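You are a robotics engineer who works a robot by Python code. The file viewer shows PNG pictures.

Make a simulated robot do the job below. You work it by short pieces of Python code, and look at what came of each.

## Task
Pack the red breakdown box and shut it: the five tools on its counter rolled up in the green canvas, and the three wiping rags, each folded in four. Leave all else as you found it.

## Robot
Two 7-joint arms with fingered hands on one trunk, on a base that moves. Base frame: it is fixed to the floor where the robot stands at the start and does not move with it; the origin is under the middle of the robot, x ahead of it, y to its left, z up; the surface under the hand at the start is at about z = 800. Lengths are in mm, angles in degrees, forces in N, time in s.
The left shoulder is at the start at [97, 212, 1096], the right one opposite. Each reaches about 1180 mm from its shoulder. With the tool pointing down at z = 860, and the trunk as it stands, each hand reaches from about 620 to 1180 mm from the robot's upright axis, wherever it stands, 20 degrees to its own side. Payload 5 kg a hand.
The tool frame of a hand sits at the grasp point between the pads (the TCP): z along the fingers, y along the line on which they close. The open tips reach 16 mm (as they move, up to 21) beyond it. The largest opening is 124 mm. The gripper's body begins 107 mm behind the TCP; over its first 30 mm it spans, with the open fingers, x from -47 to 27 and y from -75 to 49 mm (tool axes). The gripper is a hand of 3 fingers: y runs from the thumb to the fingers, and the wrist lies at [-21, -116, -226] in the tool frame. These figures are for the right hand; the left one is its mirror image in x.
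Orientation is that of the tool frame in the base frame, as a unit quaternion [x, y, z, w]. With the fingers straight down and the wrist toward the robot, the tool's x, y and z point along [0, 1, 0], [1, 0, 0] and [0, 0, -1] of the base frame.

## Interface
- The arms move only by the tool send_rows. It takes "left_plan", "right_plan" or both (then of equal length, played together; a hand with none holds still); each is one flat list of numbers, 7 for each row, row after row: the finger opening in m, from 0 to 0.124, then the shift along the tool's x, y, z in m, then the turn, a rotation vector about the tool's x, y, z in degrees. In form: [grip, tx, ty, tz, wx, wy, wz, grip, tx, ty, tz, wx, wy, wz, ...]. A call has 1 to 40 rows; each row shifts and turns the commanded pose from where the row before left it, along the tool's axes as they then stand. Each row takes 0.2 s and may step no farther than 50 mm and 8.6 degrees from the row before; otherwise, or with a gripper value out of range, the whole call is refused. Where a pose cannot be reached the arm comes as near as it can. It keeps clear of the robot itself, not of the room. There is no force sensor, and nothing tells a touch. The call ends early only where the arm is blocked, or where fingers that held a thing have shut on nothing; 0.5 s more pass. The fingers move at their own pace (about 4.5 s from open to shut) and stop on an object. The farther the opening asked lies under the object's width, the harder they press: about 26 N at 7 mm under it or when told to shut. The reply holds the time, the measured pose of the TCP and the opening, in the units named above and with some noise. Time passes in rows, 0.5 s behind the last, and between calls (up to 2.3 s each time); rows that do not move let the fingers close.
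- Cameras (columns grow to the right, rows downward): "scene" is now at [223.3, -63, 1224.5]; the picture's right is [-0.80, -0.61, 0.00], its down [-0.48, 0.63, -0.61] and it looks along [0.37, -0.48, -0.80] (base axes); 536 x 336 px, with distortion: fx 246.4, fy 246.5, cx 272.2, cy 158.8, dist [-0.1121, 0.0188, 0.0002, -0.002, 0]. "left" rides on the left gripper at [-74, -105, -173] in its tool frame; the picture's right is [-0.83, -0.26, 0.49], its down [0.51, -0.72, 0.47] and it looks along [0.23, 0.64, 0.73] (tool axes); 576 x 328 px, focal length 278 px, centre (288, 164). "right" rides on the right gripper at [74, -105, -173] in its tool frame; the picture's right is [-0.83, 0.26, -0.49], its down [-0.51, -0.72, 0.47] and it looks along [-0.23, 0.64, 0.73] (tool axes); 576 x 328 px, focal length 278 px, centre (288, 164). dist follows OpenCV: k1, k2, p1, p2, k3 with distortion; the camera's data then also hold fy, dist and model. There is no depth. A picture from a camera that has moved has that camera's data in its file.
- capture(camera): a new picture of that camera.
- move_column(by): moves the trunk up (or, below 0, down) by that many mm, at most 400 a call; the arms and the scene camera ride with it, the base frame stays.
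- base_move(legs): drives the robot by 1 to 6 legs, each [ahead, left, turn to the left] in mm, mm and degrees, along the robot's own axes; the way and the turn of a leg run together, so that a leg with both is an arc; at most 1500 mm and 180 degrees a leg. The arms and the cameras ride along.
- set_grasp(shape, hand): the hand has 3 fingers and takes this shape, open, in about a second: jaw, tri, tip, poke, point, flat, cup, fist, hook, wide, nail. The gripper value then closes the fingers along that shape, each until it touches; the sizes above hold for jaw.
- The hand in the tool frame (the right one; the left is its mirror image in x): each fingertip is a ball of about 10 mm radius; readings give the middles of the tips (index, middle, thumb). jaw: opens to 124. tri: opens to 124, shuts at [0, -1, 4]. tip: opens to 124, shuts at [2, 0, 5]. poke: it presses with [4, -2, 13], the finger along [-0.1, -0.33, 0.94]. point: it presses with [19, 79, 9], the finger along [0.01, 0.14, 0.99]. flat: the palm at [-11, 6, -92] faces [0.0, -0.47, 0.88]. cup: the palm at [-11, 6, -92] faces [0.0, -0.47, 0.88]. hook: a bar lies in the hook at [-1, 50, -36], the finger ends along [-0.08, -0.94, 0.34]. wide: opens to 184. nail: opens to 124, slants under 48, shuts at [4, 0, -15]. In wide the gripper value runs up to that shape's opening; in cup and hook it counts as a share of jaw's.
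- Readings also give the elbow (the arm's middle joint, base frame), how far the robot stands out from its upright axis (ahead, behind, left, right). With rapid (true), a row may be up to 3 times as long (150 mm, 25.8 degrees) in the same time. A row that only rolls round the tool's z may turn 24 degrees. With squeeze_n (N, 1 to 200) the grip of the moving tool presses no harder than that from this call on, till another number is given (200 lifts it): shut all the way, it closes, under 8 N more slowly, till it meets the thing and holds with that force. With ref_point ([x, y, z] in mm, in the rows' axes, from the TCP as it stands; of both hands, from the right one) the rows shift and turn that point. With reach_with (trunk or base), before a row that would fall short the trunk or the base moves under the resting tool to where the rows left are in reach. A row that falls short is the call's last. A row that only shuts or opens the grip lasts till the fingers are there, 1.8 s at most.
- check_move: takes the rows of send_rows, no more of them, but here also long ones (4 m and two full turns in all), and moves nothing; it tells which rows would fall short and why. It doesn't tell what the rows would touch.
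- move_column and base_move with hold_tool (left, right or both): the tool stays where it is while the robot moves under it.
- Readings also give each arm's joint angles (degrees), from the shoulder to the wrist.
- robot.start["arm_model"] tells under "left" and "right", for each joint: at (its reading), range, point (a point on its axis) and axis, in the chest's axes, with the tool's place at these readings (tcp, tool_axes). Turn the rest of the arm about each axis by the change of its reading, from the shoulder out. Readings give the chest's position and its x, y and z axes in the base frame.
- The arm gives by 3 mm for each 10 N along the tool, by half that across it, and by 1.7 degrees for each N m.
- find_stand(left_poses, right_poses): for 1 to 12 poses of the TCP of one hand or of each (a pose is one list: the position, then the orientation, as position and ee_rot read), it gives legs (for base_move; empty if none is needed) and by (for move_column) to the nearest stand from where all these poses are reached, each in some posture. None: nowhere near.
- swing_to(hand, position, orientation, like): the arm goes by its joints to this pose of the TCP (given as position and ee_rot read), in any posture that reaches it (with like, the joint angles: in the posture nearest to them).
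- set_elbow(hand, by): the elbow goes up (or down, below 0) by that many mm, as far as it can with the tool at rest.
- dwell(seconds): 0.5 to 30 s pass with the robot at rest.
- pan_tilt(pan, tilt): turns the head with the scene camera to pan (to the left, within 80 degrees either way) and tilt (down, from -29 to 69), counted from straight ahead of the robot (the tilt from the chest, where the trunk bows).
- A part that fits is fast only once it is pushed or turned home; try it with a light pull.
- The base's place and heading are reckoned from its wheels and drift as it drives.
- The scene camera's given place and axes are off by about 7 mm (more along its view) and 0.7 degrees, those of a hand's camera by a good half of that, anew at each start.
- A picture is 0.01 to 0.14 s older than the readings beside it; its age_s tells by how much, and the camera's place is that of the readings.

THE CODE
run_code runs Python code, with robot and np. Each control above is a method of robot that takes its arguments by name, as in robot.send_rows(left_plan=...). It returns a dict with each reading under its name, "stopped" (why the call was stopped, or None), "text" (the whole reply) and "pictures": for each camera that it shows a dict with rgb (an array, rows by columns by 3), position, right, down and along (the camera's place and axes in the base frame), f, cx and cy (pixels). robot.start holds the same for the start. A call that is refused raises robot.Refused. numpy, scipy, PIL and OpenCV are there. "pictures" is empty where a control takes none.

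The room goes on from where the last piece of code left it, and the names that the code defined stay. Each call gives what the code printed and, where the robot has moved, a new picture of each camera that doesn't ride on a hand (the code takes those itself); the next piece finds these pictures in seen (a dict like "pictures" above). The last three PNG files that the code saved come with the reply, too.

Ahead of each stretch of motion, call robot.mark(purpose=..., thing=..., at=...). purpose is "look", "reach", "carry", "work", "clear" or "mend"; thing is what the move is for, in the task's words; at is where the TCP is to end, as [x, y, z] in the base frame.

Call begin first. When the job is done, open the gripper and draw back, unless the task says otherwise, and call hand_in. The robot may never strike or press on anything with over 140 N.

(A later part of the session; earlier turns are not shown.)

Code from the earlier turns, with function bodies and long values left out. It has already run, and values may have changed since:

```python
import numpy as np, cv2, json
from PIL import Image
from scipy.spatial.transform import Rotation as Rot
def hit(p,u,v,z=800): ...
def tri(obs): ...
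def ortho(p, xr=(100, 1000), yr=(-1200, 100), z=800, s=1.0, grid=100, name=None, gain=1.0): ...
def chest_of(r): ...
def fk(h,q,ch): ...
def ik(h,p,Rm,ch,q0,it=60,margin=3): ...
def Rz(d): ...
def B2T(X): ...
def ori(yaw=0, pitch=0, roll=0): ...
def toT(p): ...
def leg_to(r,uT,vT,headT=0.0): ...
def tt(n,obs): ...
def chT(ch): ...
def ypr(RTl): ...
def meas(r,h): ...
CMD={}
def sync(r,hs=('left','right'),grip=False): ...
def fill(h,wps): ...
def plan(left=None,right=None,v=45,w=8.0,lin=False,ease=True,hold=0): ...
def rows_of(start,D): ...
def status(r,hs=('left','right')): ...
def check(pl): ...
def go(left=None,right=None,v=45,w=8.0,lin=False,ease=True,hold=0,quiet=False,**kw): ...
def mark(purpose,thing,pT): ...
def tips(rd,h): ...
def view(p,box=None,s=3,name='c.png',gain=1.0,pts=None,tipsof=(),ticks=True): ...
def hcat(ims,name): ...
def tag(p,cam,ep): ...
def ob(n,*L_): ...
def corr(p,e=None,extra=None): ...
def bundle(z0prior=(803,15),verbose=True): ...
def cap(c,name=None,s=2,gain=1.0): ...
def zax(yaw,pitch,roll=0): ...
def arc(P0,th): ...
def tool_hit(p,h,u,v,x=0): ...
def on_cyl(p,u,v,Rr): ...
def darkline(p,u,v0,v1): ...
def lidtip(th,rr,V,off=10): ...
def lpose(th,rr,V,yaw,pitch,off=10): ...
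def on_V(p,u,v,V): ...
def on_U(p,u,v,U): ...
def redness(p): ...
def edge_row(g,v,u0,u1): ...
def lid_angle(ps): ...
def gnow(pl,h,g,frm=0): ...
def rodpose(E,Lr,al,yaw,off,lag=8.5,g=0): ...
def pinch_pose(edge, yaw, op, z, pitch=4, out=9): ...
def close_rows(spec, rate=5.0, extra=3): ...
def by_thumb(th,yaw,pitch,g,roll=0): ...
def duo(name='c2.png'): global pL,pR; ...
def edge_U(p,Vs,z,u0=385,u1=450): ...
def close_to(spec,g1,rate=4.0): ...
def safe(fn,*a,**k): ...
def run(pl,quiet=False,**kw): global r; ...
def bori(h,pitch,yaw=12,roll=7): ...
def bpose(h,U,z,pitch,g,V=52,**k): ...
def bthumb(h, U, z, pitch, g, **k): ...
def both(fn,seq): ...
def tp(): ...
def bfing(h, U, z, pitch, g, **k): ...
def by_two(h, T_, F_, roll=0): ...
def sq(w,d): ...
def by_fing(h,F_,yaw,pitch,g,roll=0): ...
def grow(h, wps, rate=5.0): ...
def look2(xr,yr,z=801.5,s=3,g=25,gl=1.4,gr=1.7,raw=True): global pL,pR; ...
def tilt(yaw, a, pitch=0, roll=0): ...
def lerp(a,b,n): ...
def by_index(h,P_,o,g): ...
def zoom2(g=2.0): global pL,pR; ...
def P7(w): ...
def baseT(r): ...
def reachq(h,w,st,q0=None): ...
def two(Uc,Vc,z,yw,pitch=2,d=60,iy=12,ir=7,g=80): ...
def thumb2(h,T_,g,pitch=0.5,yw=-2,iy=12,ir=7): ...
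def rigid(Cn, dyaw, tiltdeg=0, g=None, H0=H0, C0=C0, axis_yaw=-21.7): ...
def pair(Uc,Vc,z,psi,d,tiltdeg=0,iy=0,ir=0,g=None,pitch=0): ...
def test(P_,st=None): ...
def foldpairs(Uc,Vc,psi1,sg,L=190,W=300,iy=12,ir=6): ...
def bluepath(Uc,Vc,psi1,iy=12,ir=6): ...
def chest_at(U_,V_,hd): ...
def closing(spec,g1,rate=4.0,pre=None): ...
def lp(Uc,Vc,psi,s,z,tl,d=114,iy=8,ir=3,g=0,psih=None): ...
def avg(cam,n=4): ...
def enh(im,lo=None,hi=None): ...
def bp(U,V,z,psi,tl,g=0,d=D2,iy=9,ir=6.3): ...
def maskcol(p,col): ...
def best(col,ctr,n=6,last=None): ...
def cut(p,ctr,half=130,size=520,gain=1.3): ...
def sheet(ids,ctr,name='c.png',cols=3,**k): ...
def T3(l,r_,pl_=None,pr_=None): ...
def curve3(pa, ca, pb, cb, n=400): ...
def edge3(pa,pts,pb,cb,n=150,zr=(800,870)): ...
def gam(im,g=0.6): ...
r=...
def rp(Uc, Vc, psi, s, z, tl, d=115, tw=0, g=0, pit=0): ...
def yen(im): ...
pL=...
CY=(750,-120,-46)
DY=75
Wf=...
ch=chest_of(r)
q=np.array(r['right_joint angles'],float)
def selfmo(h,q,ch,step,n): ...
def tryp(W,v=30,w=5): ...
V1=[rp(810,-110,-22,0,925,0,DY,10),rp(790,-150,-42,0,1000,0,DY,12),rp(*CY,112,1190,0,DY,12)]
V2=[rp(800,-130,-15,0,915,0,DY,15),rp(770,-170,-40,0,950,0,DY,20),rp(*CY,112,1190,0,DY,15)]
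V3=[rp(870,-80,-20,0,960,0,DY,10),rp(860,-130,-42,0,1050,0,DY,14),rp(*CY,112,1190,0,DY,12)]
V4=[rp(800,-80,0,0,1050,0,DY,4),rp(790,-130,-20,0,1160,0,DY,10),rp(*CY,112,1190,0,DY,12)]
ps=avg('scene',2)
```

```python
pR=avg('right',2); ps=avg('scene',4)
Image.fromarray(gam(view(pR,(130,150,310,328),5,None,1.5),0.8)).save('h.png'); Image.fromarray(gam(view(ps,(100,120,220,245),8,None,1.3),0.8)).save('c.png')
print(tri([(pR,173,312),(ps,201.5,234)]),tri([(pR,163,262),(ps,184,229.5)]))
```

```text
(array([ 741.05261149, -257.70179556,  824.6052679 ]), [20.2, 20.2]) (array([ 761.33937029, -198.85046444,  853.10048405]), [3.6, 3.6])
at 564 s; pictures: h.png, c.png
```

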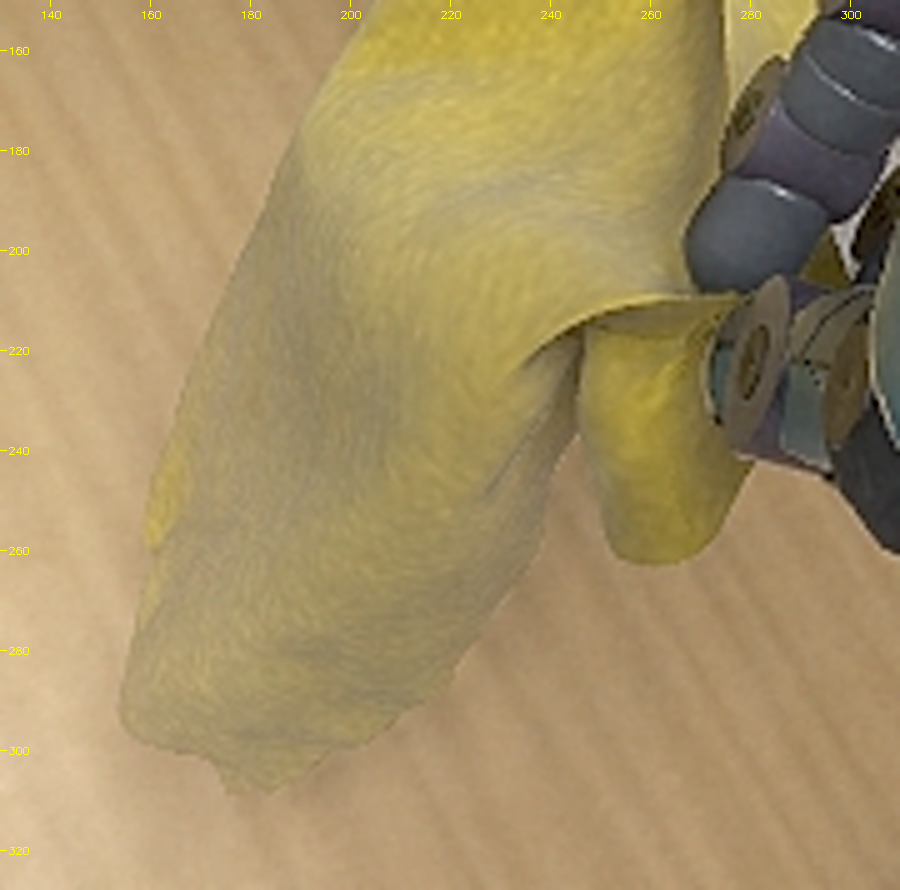

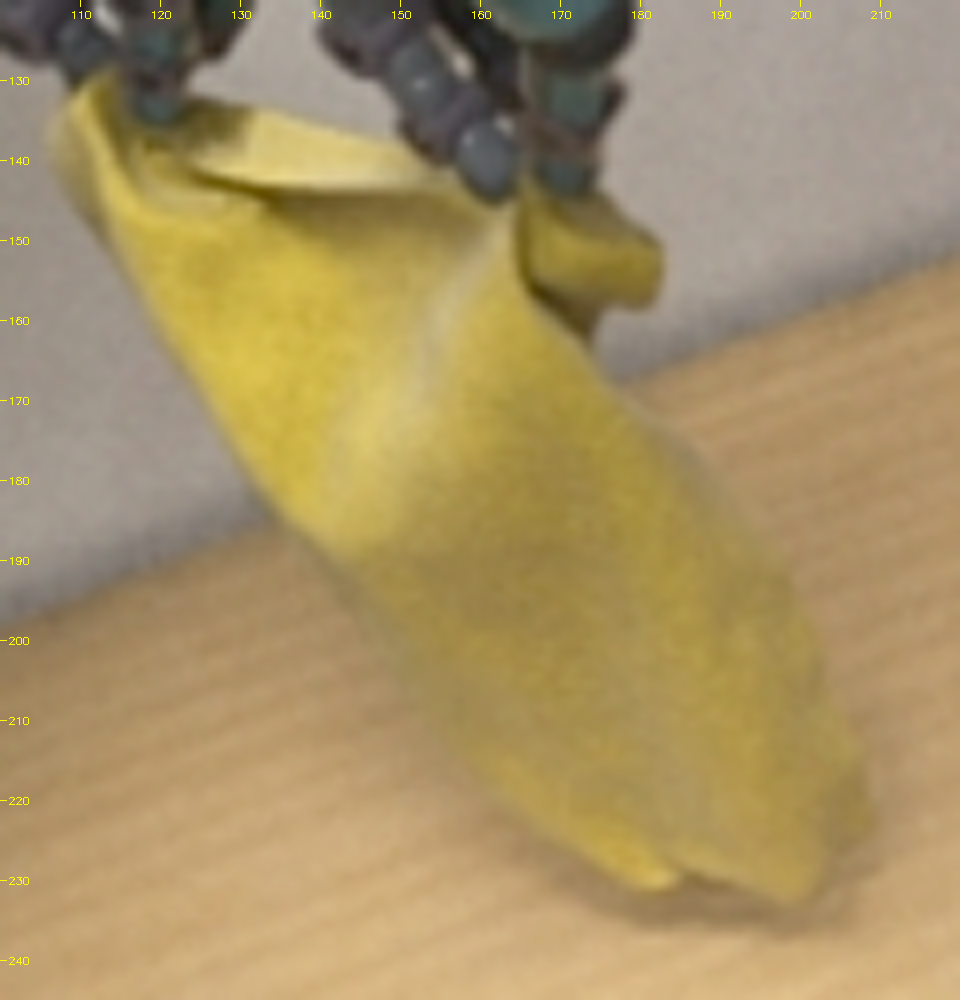

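```python
Wa=[rp(*CY,95,1155,6,DY,12),rp(*CY,5,1080,10,DY,12),rp(*CY,-110,975,10,DY,12)]
for w in Wa: print(test(w))
pl=tryp(Wa,v=26)
mark('work','yellow wiping rag',Wa[-1]['right'])
safe(run,pl); tp()
look2(None,None); ps=avg('scene',2); ortho(ps,(560,1000),(-400,60),z=803,s=2,grid=50,name='o.png',gain=1.2)
```

```text
l J4 96 J6 -77 J7 -75 e0,0 elbV 300  r J4 118 J6 -64 J7 46 e0,0 elbV -712
  l J4 108 J6 -66 J7 -83 e0,0 elbV 375  r J4 125 J6 -73 J7 59 e0,0 elbV -665
  l J4 115 J6 -57 J7 -94 e0,0 elbV 429  r J4 126 J6 -81 J7 70 e0,0 elbV -583
13 every row is in reach
left at [727.0, 11.2, 978.5, -123.9, 2.0, 9.7, 1.3] err [-0.6, 0.0, -0.5, -0.1, -0.1, -0.0] q [35, 81, -44, 115, 115, -63, -91] elb [481.0, 432.0, 1300.0]
right at [618.0, -92.4, 974.8, 31.9, 2.2, -9.8, 1.3] err [-1.6, 0.5, -0.2, 0.1, 0.1, -0.0] q [98, 4, -116, 126, 32, -72, 85] elb [585.0, -548.0, 1359.0]
[[714.0, 6.0, 972.0], [737.0, -2.0, 979.0], [731.0, 17.0, 976.0]] [[624.0, -80.0, 968.0], [629.0, -104.0, 976.0], [615.0, -97.0, 974.0]] 1.3 1.3
at 568 s; pictures: scene, h.png, o.png
```

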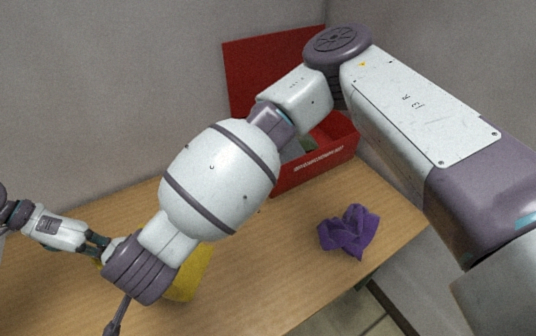

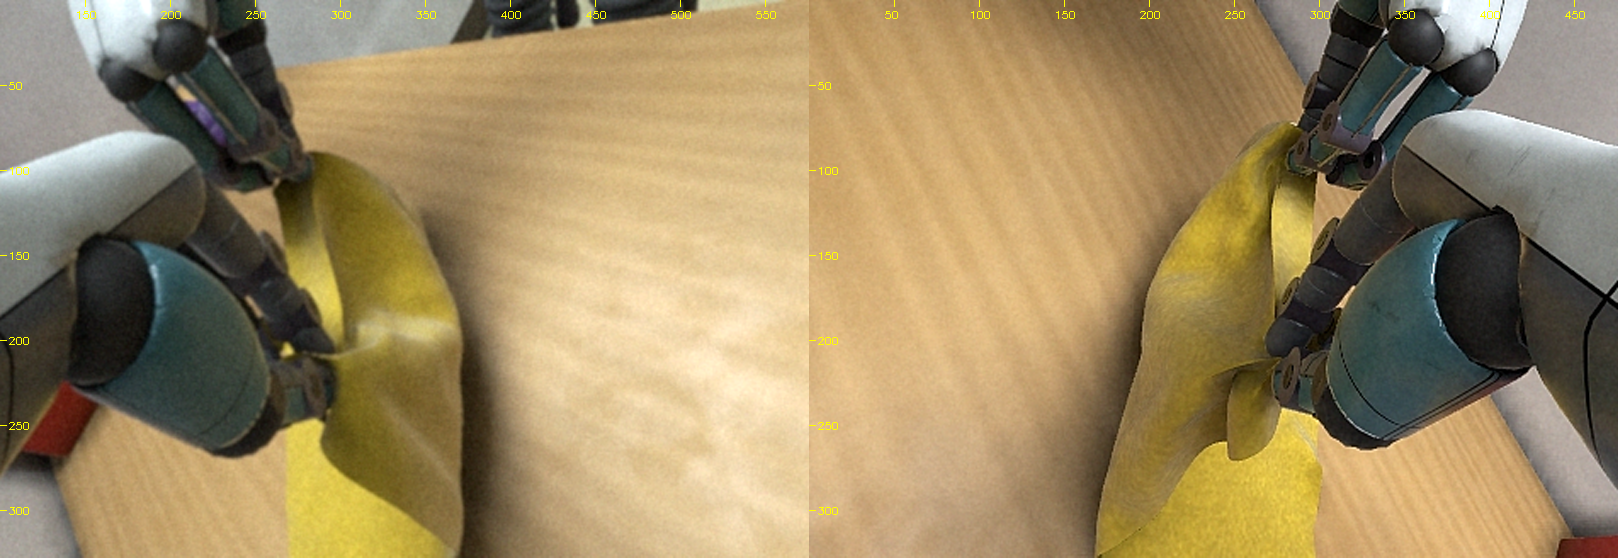

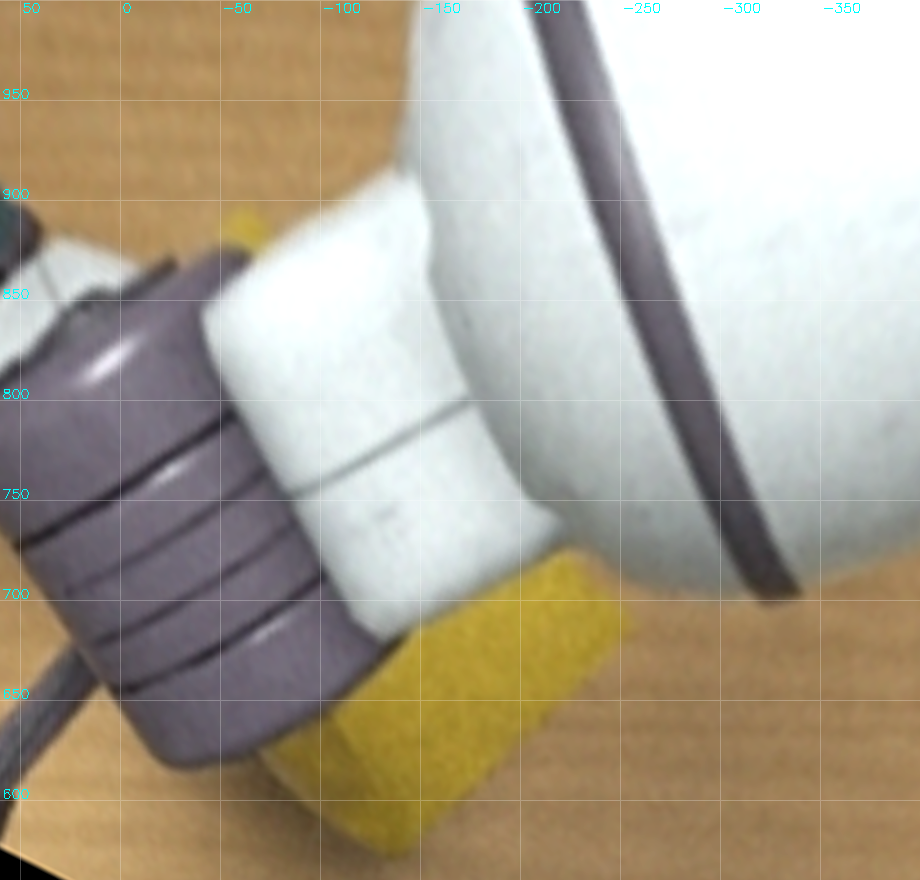

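```python
Wb_=[rp(*CY,-55,958,10,DY,10),rp(*CY,0,915,8,DY,8),rp(*CY,28,868,5,DY,6)]
for w in Wb_: print(test(w))
pl=tryp(Wb_,v=20)
mark('work','yellow wiping rag',rp(*CY,40,820,0,DY,6)['right'])
safe(run,pl); tp()
look2(None,None); ps=avg('scene',2); ortho(ps,(560,1000),(-340,100),z=803,s=2,grid=50,name='o.png',gain=1.2)
```

```text
l J4 109 J6 -58 J7 -94 e0,0 elbV 396  r J4 123 J6 -73 J7 64 e0,0 elbV -625
  l J4 100 J6 -59 J7 -95 e0,0 elbV 348  r J4 117 J6 -61 J7 57 e0,0 elbV -658
  l J4 92 J6 -61 J7 -97 e0,0 elbV 307  r J4 111 J6 -51 J7 53 e0,0 elbV -670
11 every row is in reach
left at [822.7, -88.9, 872.4, -129.9, 0.6, 5.0, 1.3] err [-0.7, -0.9, 0.4, 0.1, 0.1, 0.1] q [46, 55, -51, 92, 101, -77, -91] elb [579.0, 301.0, 1156.0]
right at [714.1, -191.7, 868.3, 38.2, 0.5, -5.1, 1.3] err [-1.4, 0.5, 0.3, 0.2, -0.0, -0.1] q [92, 17, -120, 111, 29, -45, 68] elb [535.0, -645.0, 1305.0]
[[809.0, -92.0, 867.0], [831.0, -103.0, 871.0], [827.0, -83.0, 870.0]] [[718.0, -178.0, 862.0], [726.0, -202.0, 868.0], [712.0, -196.0, 867.0]] 1.3 1.3
at 571 s; pictures: scene, h.png, o.png
```

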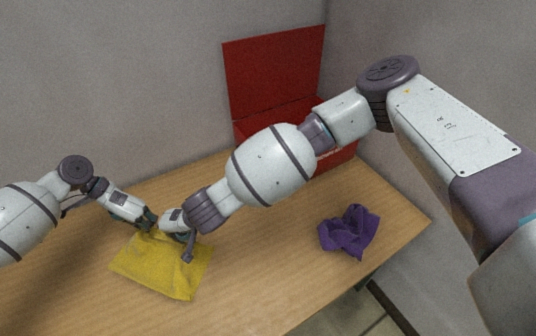

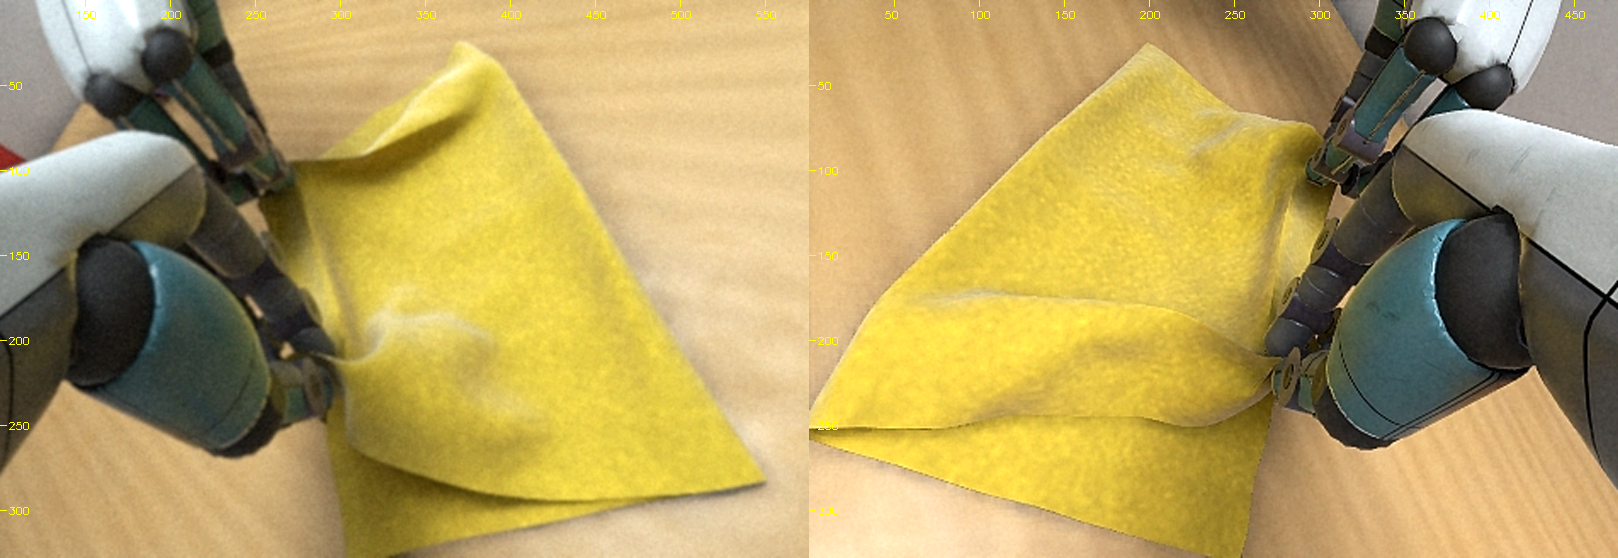

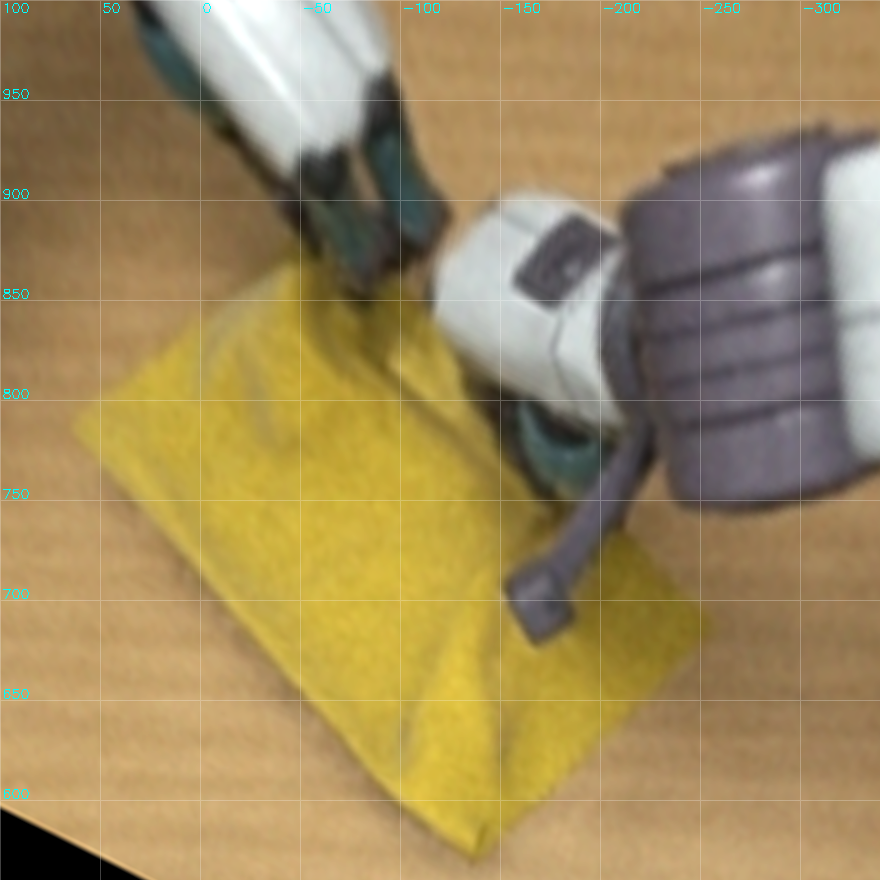

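```python
def sl(P_,C=None):
    C=CY if C is None else C; d=Rz(-C[2])@np.array([P_[0]-C[0],P_[1]-C[1],0]); return d[:2].round(0).tolist()
print('L hem',[sl(hit(pL,*uv,805)) for uv in [(292,245),(301,326),(330,327),(549,283),(372,25)]])
print('R hem',[sl(hit(pR,*uv,801)) for uv in [(271,240),(254,326),(238,327),(2,258),(199,26)]])
print('scene',[sl(x) for x in [(688,-258),(787,64),(571,-138)]])
print([[sl(t) for t in tips(r,h)] for h in ('left','right')])
Image.fromarray(np.hstack([gam(view(pL,(230,170,400,328),4,None,1.3),0.7),gam(view(pR,(170,170,340,328),4,None,1.5),0.7)])).save('h.png')
```

```text
L hem [[58.0, 66.0], [65.0, 134.0], [39.0, 141.0], [-105.0, 151.0], [-114.0, -155.0]]
R hem [[52.0, -68.0], [54.0, -141.0], [41.0, -144.0], [-115.0, -145.0], [-110.0, 148.0]]
scene [[56.0, -140.0], [-107.0, 154.0], [-111.0, -141.0]]
[[[21.0, 62.0], [44.0, 70.0], [27.0, 81.0]], [[19.0, -63.0], [42.0, -74.0], [28.0, -80.0]]]
at 571 s; pictures: h.png
```

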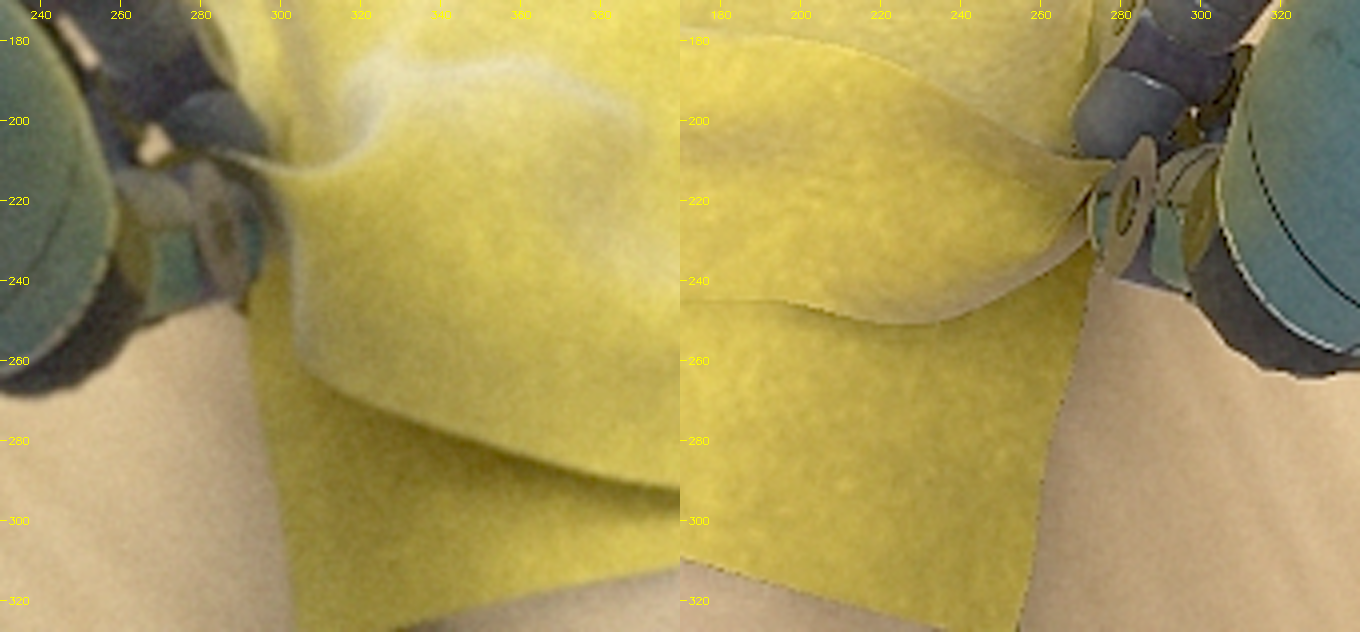

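```python
def hp(h,s,lat,z,pit=0,tl=0,tw=6,g=0,C=None):
    C=CY if C is None else C; sg=1 if h=='left' else -1
    R_=Rz(C[2])@Rot.from_euler('y',-tl,degrees=True).as_matrix()@ori(-sg*(90-tw),pit,0)
    return [*(np.array([C[0],C[1],z+4*(sg>0)])+Rz(C[2])@[s,lat,0]),*ypr(R_),g]
Wk=[{'left':hp('left',32,106,862,-24,10),'right':hp('right',30,-44,868,22,5)},
    {'left':hp('left',38,98,842,-24,8),'right':hp('right',30,-48,868,24,5)},
    {'left':hp('left',42,66,824,-16,4),'right':hp('right',30,-76,866,18,5)}]
for w in Wk: print(test(w))
pl=tryp(Wk,v=14,w=6)
mark('work','yellow wiping rag',Wk[-1]['left'])
safe(go,left=[w['left'] for w in Wk[:1]],right=[w['right'] for w in Wk[:1]],v=14,w=6); 
pL=cap('left'); a=gam(view(pL,(200,150,400,328),3.5,None,1.3),0.7); ps=cap('scene'); b=view(ps,(90,190,180,270),7.8,None,1.3)
Image.fromarray(np.hstack([a[:620],b[:620]])).save('h.png')
```

```text
l J4 103 J6 -52 J7 -73 e0,0 elbV 306  r J4 111 J6 -39 J7 68 e0,0 elbV -693
  l J4 100 J6 -52 J7 -72 e0,0 elbV 288  r J4 112 J6 -37 J7 70 e0,0 elbV -699
  l J4 96 J6 -54 J7 -78 e0,0 elbV 271  r J4 114 J6 -41 J7 65 e0,0 elbV -709
10 every row is in reach
left at [848.5, -69.7, 865.8, -130.1, -23.2, 10.2, 1.3] err [-0.0, -0.3, -0.2, -0.2, -0.3, 0.2] q [48, 58, -56, 103, 74, -72, -76] elb [579.0, 312.0, 1171.0]
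right at [738.5, -171.4, 868.2, 37.9, 22.6, -4.8, 1.3] err [-0.7, 0.7, 0.2, -0.1, 0.0, 0.1] q [76, 26, -110, 111, -6, -39, 76] elb [461.0, -690.0, 1190.0]
at 573 s; pictures: scene, h.png
```

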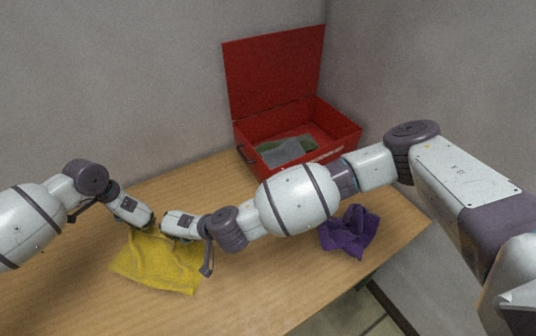

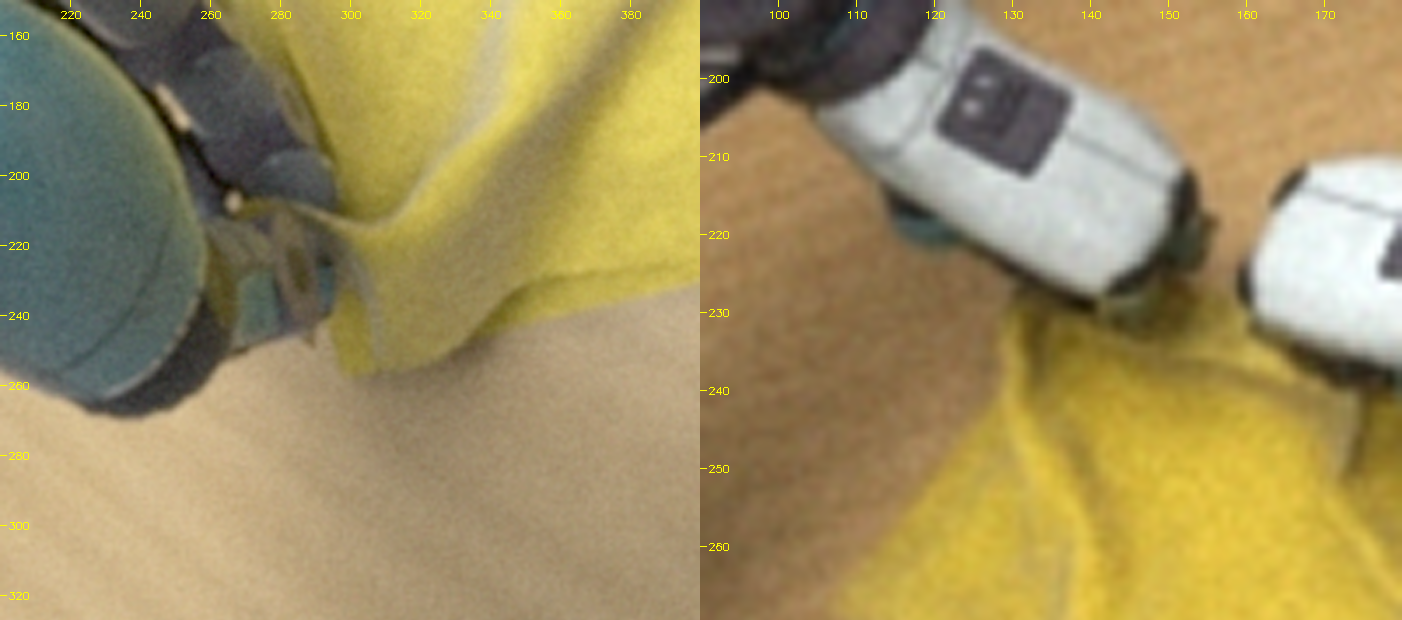

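```python
Wk=[{'left':hp('left',38,100,842,-24,8),'right':hp('right',30,-46,868,24,5)},
    {'left':hp('left',42,76,823,-12,3),'right':hp('right',30,-68,866,16,5)}]
safe(go,left=[w['left'] for w in Wk],right=[w['right'] for w in Wk],v=12,w=5); tp()
pL=cap('left'); pR=cap('right')
Image.fromarray(np.hstack([gam(view(pL,(200,150,460,328),3,None,1.3),0.7),gam(view(pR,(116,50,376,228),3,None,1.5),0.7)])).save('h.png')
```

```text
left at [832.9, -97.1, 826.4, -130.0, -11.8, 3.3, 1.3] err [-1.0, 0.3, -0.6, 0.0, -0.1, 0.3] q [48, 52, -56, 93, 86, -76, -83] elb [590.0, 276.0, 1141.0]
right at [720.5, -188.9, 865.5, 38.2, 16.7, -5.2, 1.3] err [-1.4, -0.1, -0.5, 0.3, 0.2, -0.2] q [80, 25, -114, 114, 2, -41, 74] elb [473.0, -694.0, 1222.0]
[[820.0, -99.0, 819.0], [842.0, -110.0, 824.0], [837.0, -91.0, 826.0]] [[725.0, -174.0, 863.0], [733.0, -199.0, 867.0], [719.0, -194.0, 863.0]] 1.3 1.3
at 575 s; pictures: scene, h.png
```

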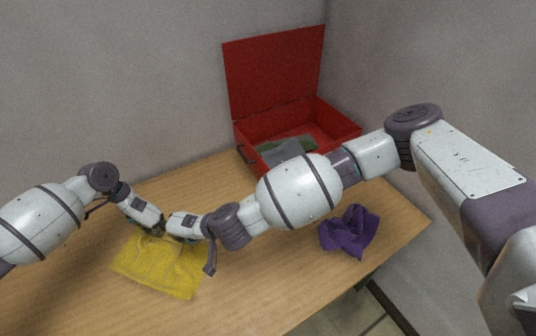

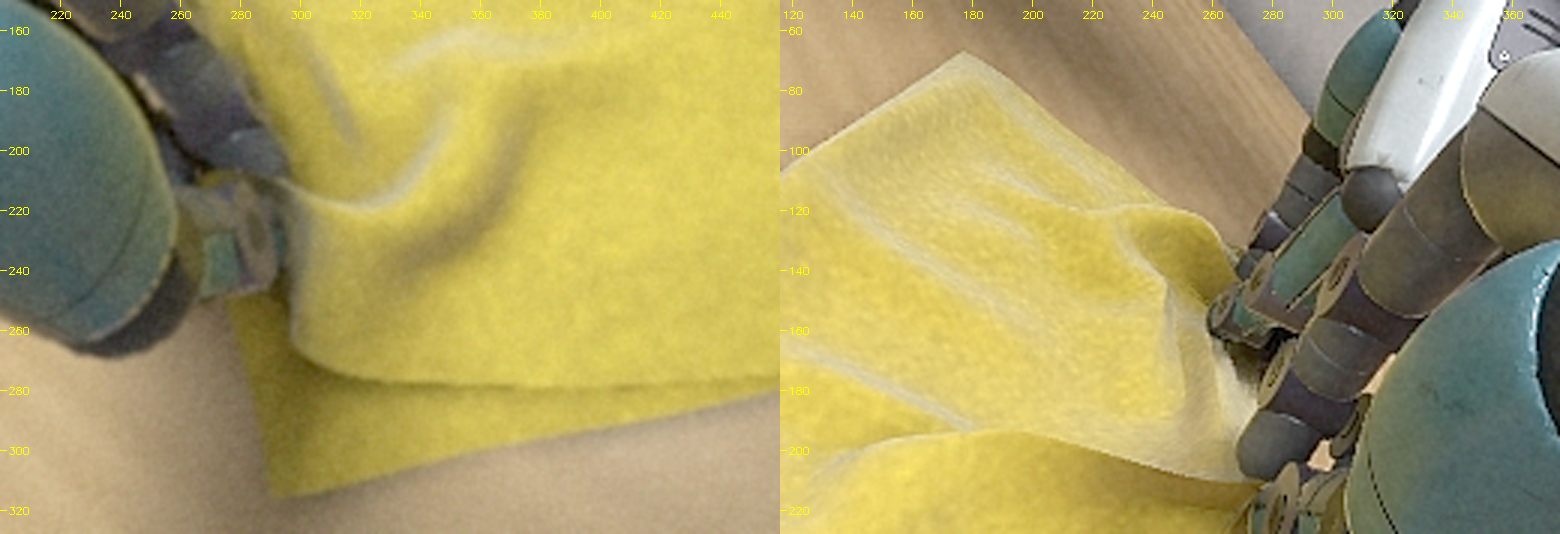

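```python
pL=avg('left',4)
Image.fromarray(gam(view(pL,(250,195,340,300),9,None,1.5),0.6)).save('h.png')
```

```text
at 575 s; pictures: h.png
```

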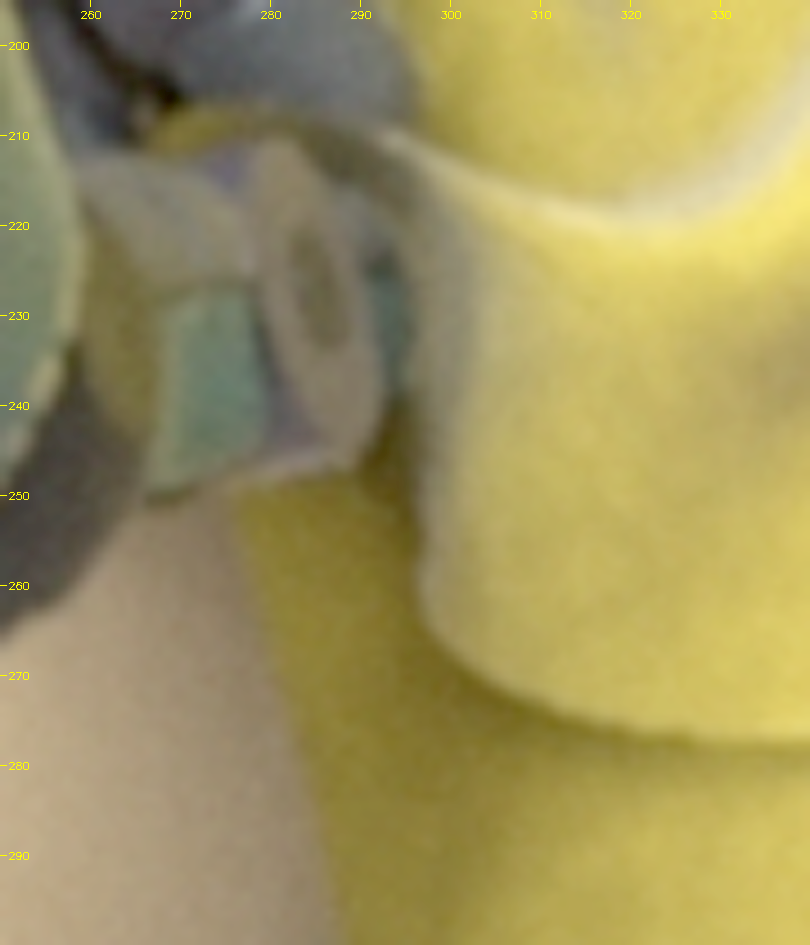

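```python
R1=hp('right',30,-68,866,16,5)
L0=hp('left',42,77,815.0,3,0,g=0); L1=hp('left',42,101,815.3,2,0,g=48)
D=np.array([*lerp(CMD['left'],L0,3),*lerp(L0,L1,12)])
try: run({'left':D})
except RuntimeError: pass
tp(); pL=cap('left'); pR=cap('right')
Image.fromarray(np.hstack([gam(view(pL,(200,150,460,328),3,None,1.3),0.7),gam(view(pR,(116,50,376,228),3,None,1.5),0.7)])).save('h.png')
ps=avg('scene',2); ortho(ps,(560,1000),(-340,100),z=803,s=2,grid=50,name='o.png',gain=1.2)
```

```text
left at [850.1, -80.9, 821.1, -130.0, 2.0, 0.5, 50.8] err [-1.8, -0.9, 1.8, -0.0, -0.0, 0.5] q [48, 49, -53, 80, 100, -82, -96] elb [597.0, 261.0, 1132.0]
[[823.0, -101.0, 818.0], [840.0, -117.0, 817.0], [874.0, -51.0, 817.0]] [[724.0, -174.0, 863.0], [732.0, -199.0, 867.0], [718.0, -194.0, 864.0]] 50.8 1.3
at 578 s; pictures: scene, h.png, o.png
```

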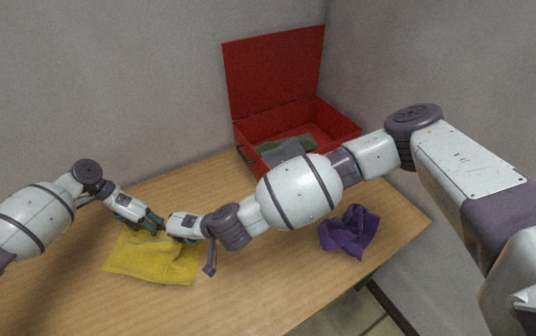

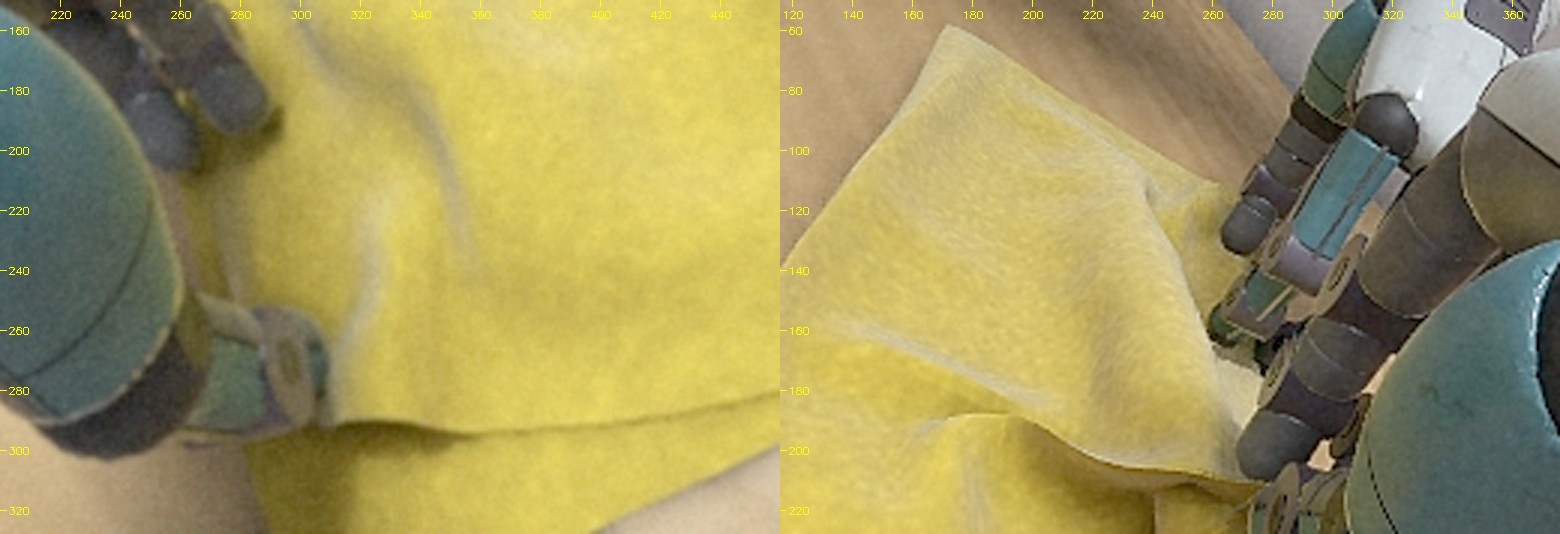

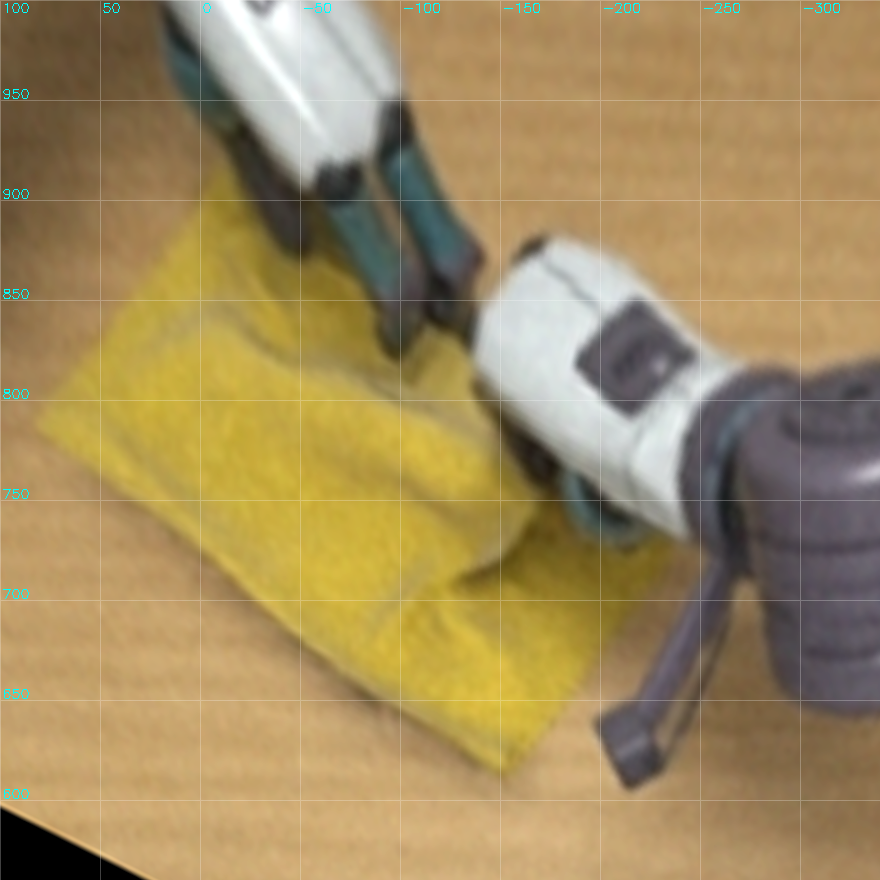

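```python
def H(p,pts,z): return [hit(p,*uv,z)[:2].round(0).tolist() for uv in pts]
print('bottom free edge',H(pL,[(281,299),(289,327)],805),'bottom side',H(pL,[(397,327),(459,299)],805))
print('top side',H(pL,[(312,291),(360,294),(459,281)],808),'top hem',H(pL,[(262,215),(268,245)],807))
Image.fromarray(np.vstack([gam(view(pL,None,2,None,1.3),0.8),gam(view(pR,None,2,None,1.5),0.8)])).save('h.png')
```

```text
bottom free edge [[896.0, -59.0], [907.0, -44.0]] bottom side [[872.0, 15.0], [844.0, 37.0]]
top side [[880.0, -38.0], [866.0, -9.0], [835.0, 34.0]] top hem [[851.0, -111.0], [870.0, -90.0]]
at 578 s; pictures: h.png
```

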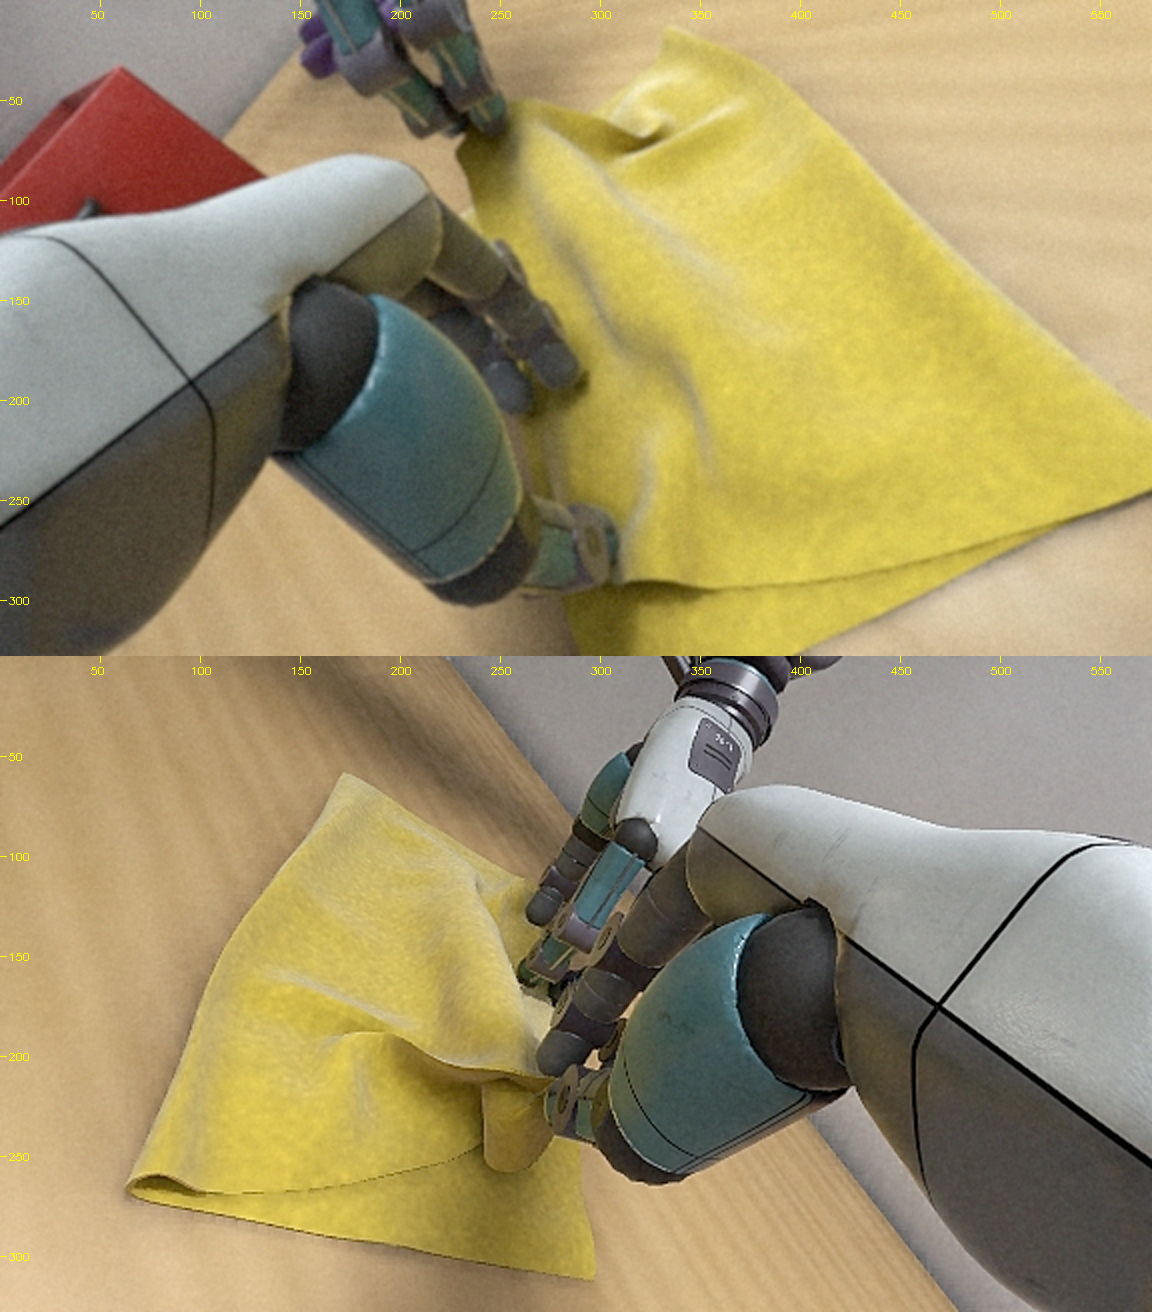

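```python
print('BR',H(pR,[(297,311)],801),'fold ends',H(pR,[(63,268),(172,58)],803))
BR=hit(pR,297,311,801)[:2]; BL=np.array([921.0,-24.0]); a_=np.degrees(np.arctan2(*(BL-BR)[::-1]))-90
CB=(*((BR+BL)/2),a_); print(CB,np.linalg.norm(BL-BR),[[sl(t,CB) for t in tips(r,h)] for h in ('left','right')])
thL=tips(r,'left')[2]
def thp(h,T_,pit,g,tw=6,C=None,tl=0):
    w=hp(h,0,0,0,pit,tl,tw,g,C); return by_thumb(T_,w[3],w[4],g,w[5])
Lp=thp('left',[*thL[:2],813.5],22,18,tw=-3,C=CB); print(np.round(Lp,1))
Wr=[hp('right',-34,-116,858,-6,4,6,0,CB),hp('right',-20,-116,842,-18,2,4,0,CB),hp('right',-17,-80,822,-10,0,4,0,CB)]
for w in Wr: print(test({'left':Lp,'right':w}))
Lm=thp('left',[*thL[:2],813.5],20,44,tw=-3,C=CB)
pl={'left':np.array([*lerp(CMD['left'],Lm,4),*lerp(Lm,Lp,6)]),'right':np.array(lerp(CMD['right'],Wr[0],10))}
pl2=plan(right=Wr,v=12,w=5); res=check(pl)
```

```text
BR [[744.0, -254.0]] fold ends [[605.0, -152.0], [779.0, 77.0]]
(np.float64(832.410168836913), np.float64(-138.7743199099526), np.float64(-37.66315322175616)) 289.97450023266794 [[[-31.0, 24.0], [-7.0, 22.0], [-21.0, 95.0]], [[-64.0, -94.0], [-43.0, -108.0], [-57.0, -113.0]]]
[ 863.4  -63.1  824.  -130.7   22.     0.    18. ]
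  l J4 60 J6 -86 J7 -116 e0,0 elbV 237  r J4 105 J6 -45 J7 36 e0,0 elbV -662
  l J4 60 J6 -86 J7 -116 e0,0 elbV 237  r J4 95 J6 -52 J7 23 e0,0 elbV -622
  l J4 60 J6 -86 J7 -116 e0,0 elbV 237  r J4 92 J6 -42 J7 24 e0,0 elbV -614
check(10 rows): every row is in reach
left fingertips at the last pose, as now bent (base frame): [[749.0, -380.0, 831.0], [759.0, -401.0, 831.0], [811.0, -356.0, 806.0]]
right fingertips at the last pose, as now bent (base frame): [[614.0, -450.0, 851.0], [617.0, -473.0, 857.0], [603.0, -465.0, 857.0]]
at 578 s; pictures: scene
```

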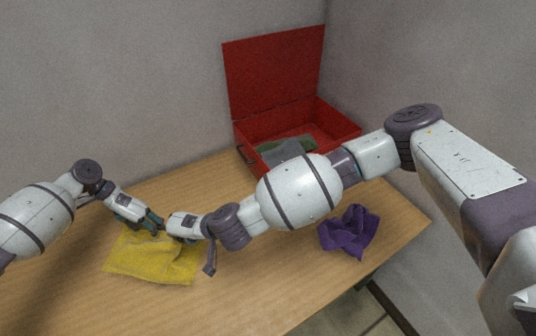

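```python
Lp=thp('left',[*thL[:2],813.5],15,20,tw=-2,C=CB); Lm=thp('left',[*thL[:2],813.5],14,44,tw=-2,C=CB)
Wr=[hp('right',-34,-112,856,-6,4,6,0,CB),hp('right',-20,-113,842,-16,2,4,0,CB),hp('right',-17,-80,821,-8,0,4,0,CB)]
mark('mend','yellow wiping rag',Wr[-1])
safe(run,{'left':np.array([*lerp(CMD['left'],Lm,3),*lerp(Lm,Lp,5)]),'right':np.array(lerp(CMD['right'],Wr[0],8))})
safe(go,right=Wr[1:],v=10,w=5); tp()
pL=cap('left'); pR=cap('right')
Image.fromarray(np.vstack([gam(view(pL,(150,0,576,328),2,None,1.3),0.8),gam(view(pR,(0,0,426,328),2,None,1.5),0.8)])).save('h.png')
```

```text
left at [861.4, -65.2, 824.6, -129.6, 14.9, 0.3, 18.8] err [-0.8, -0.3, 2.4, 0.1, -0.1, 0.3] q [48, 47, -49, 68, 111, -90, -105] elb [600.0, 244.0, 1120.0]
right at [735.6, -205.8, 855.5, 46.5, -5.6, -4.0, 1.3] err [-1.4, 0.8, -0.5, 0.2, -0.0, -0.0] q [101, 10, -130, 104, 44, -31, 59] elb [564.0, -602.0, 1371.0]
right at [768.4, -190.6, 821.2, 48.4, -8.1, 0.1, 1.3] err [-1.6, 1.1, 0.2, 0.1, -0.1, 0.1] q [91, 11, -121, 93, 62, -32, 32] elb [559.0, -599.0, 1297.0]
[[842.0, -76.0, 826.0], [860.0, -91.0, 826.0], [875.0, -49.0, 817.0]] [[769.0, -177.0, 814.0], [782.0, -198.0, 819.0], [768.0, -195.0, 820.0]] 22.1 1.3
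at 584 s; pictures: scene, h.png
```

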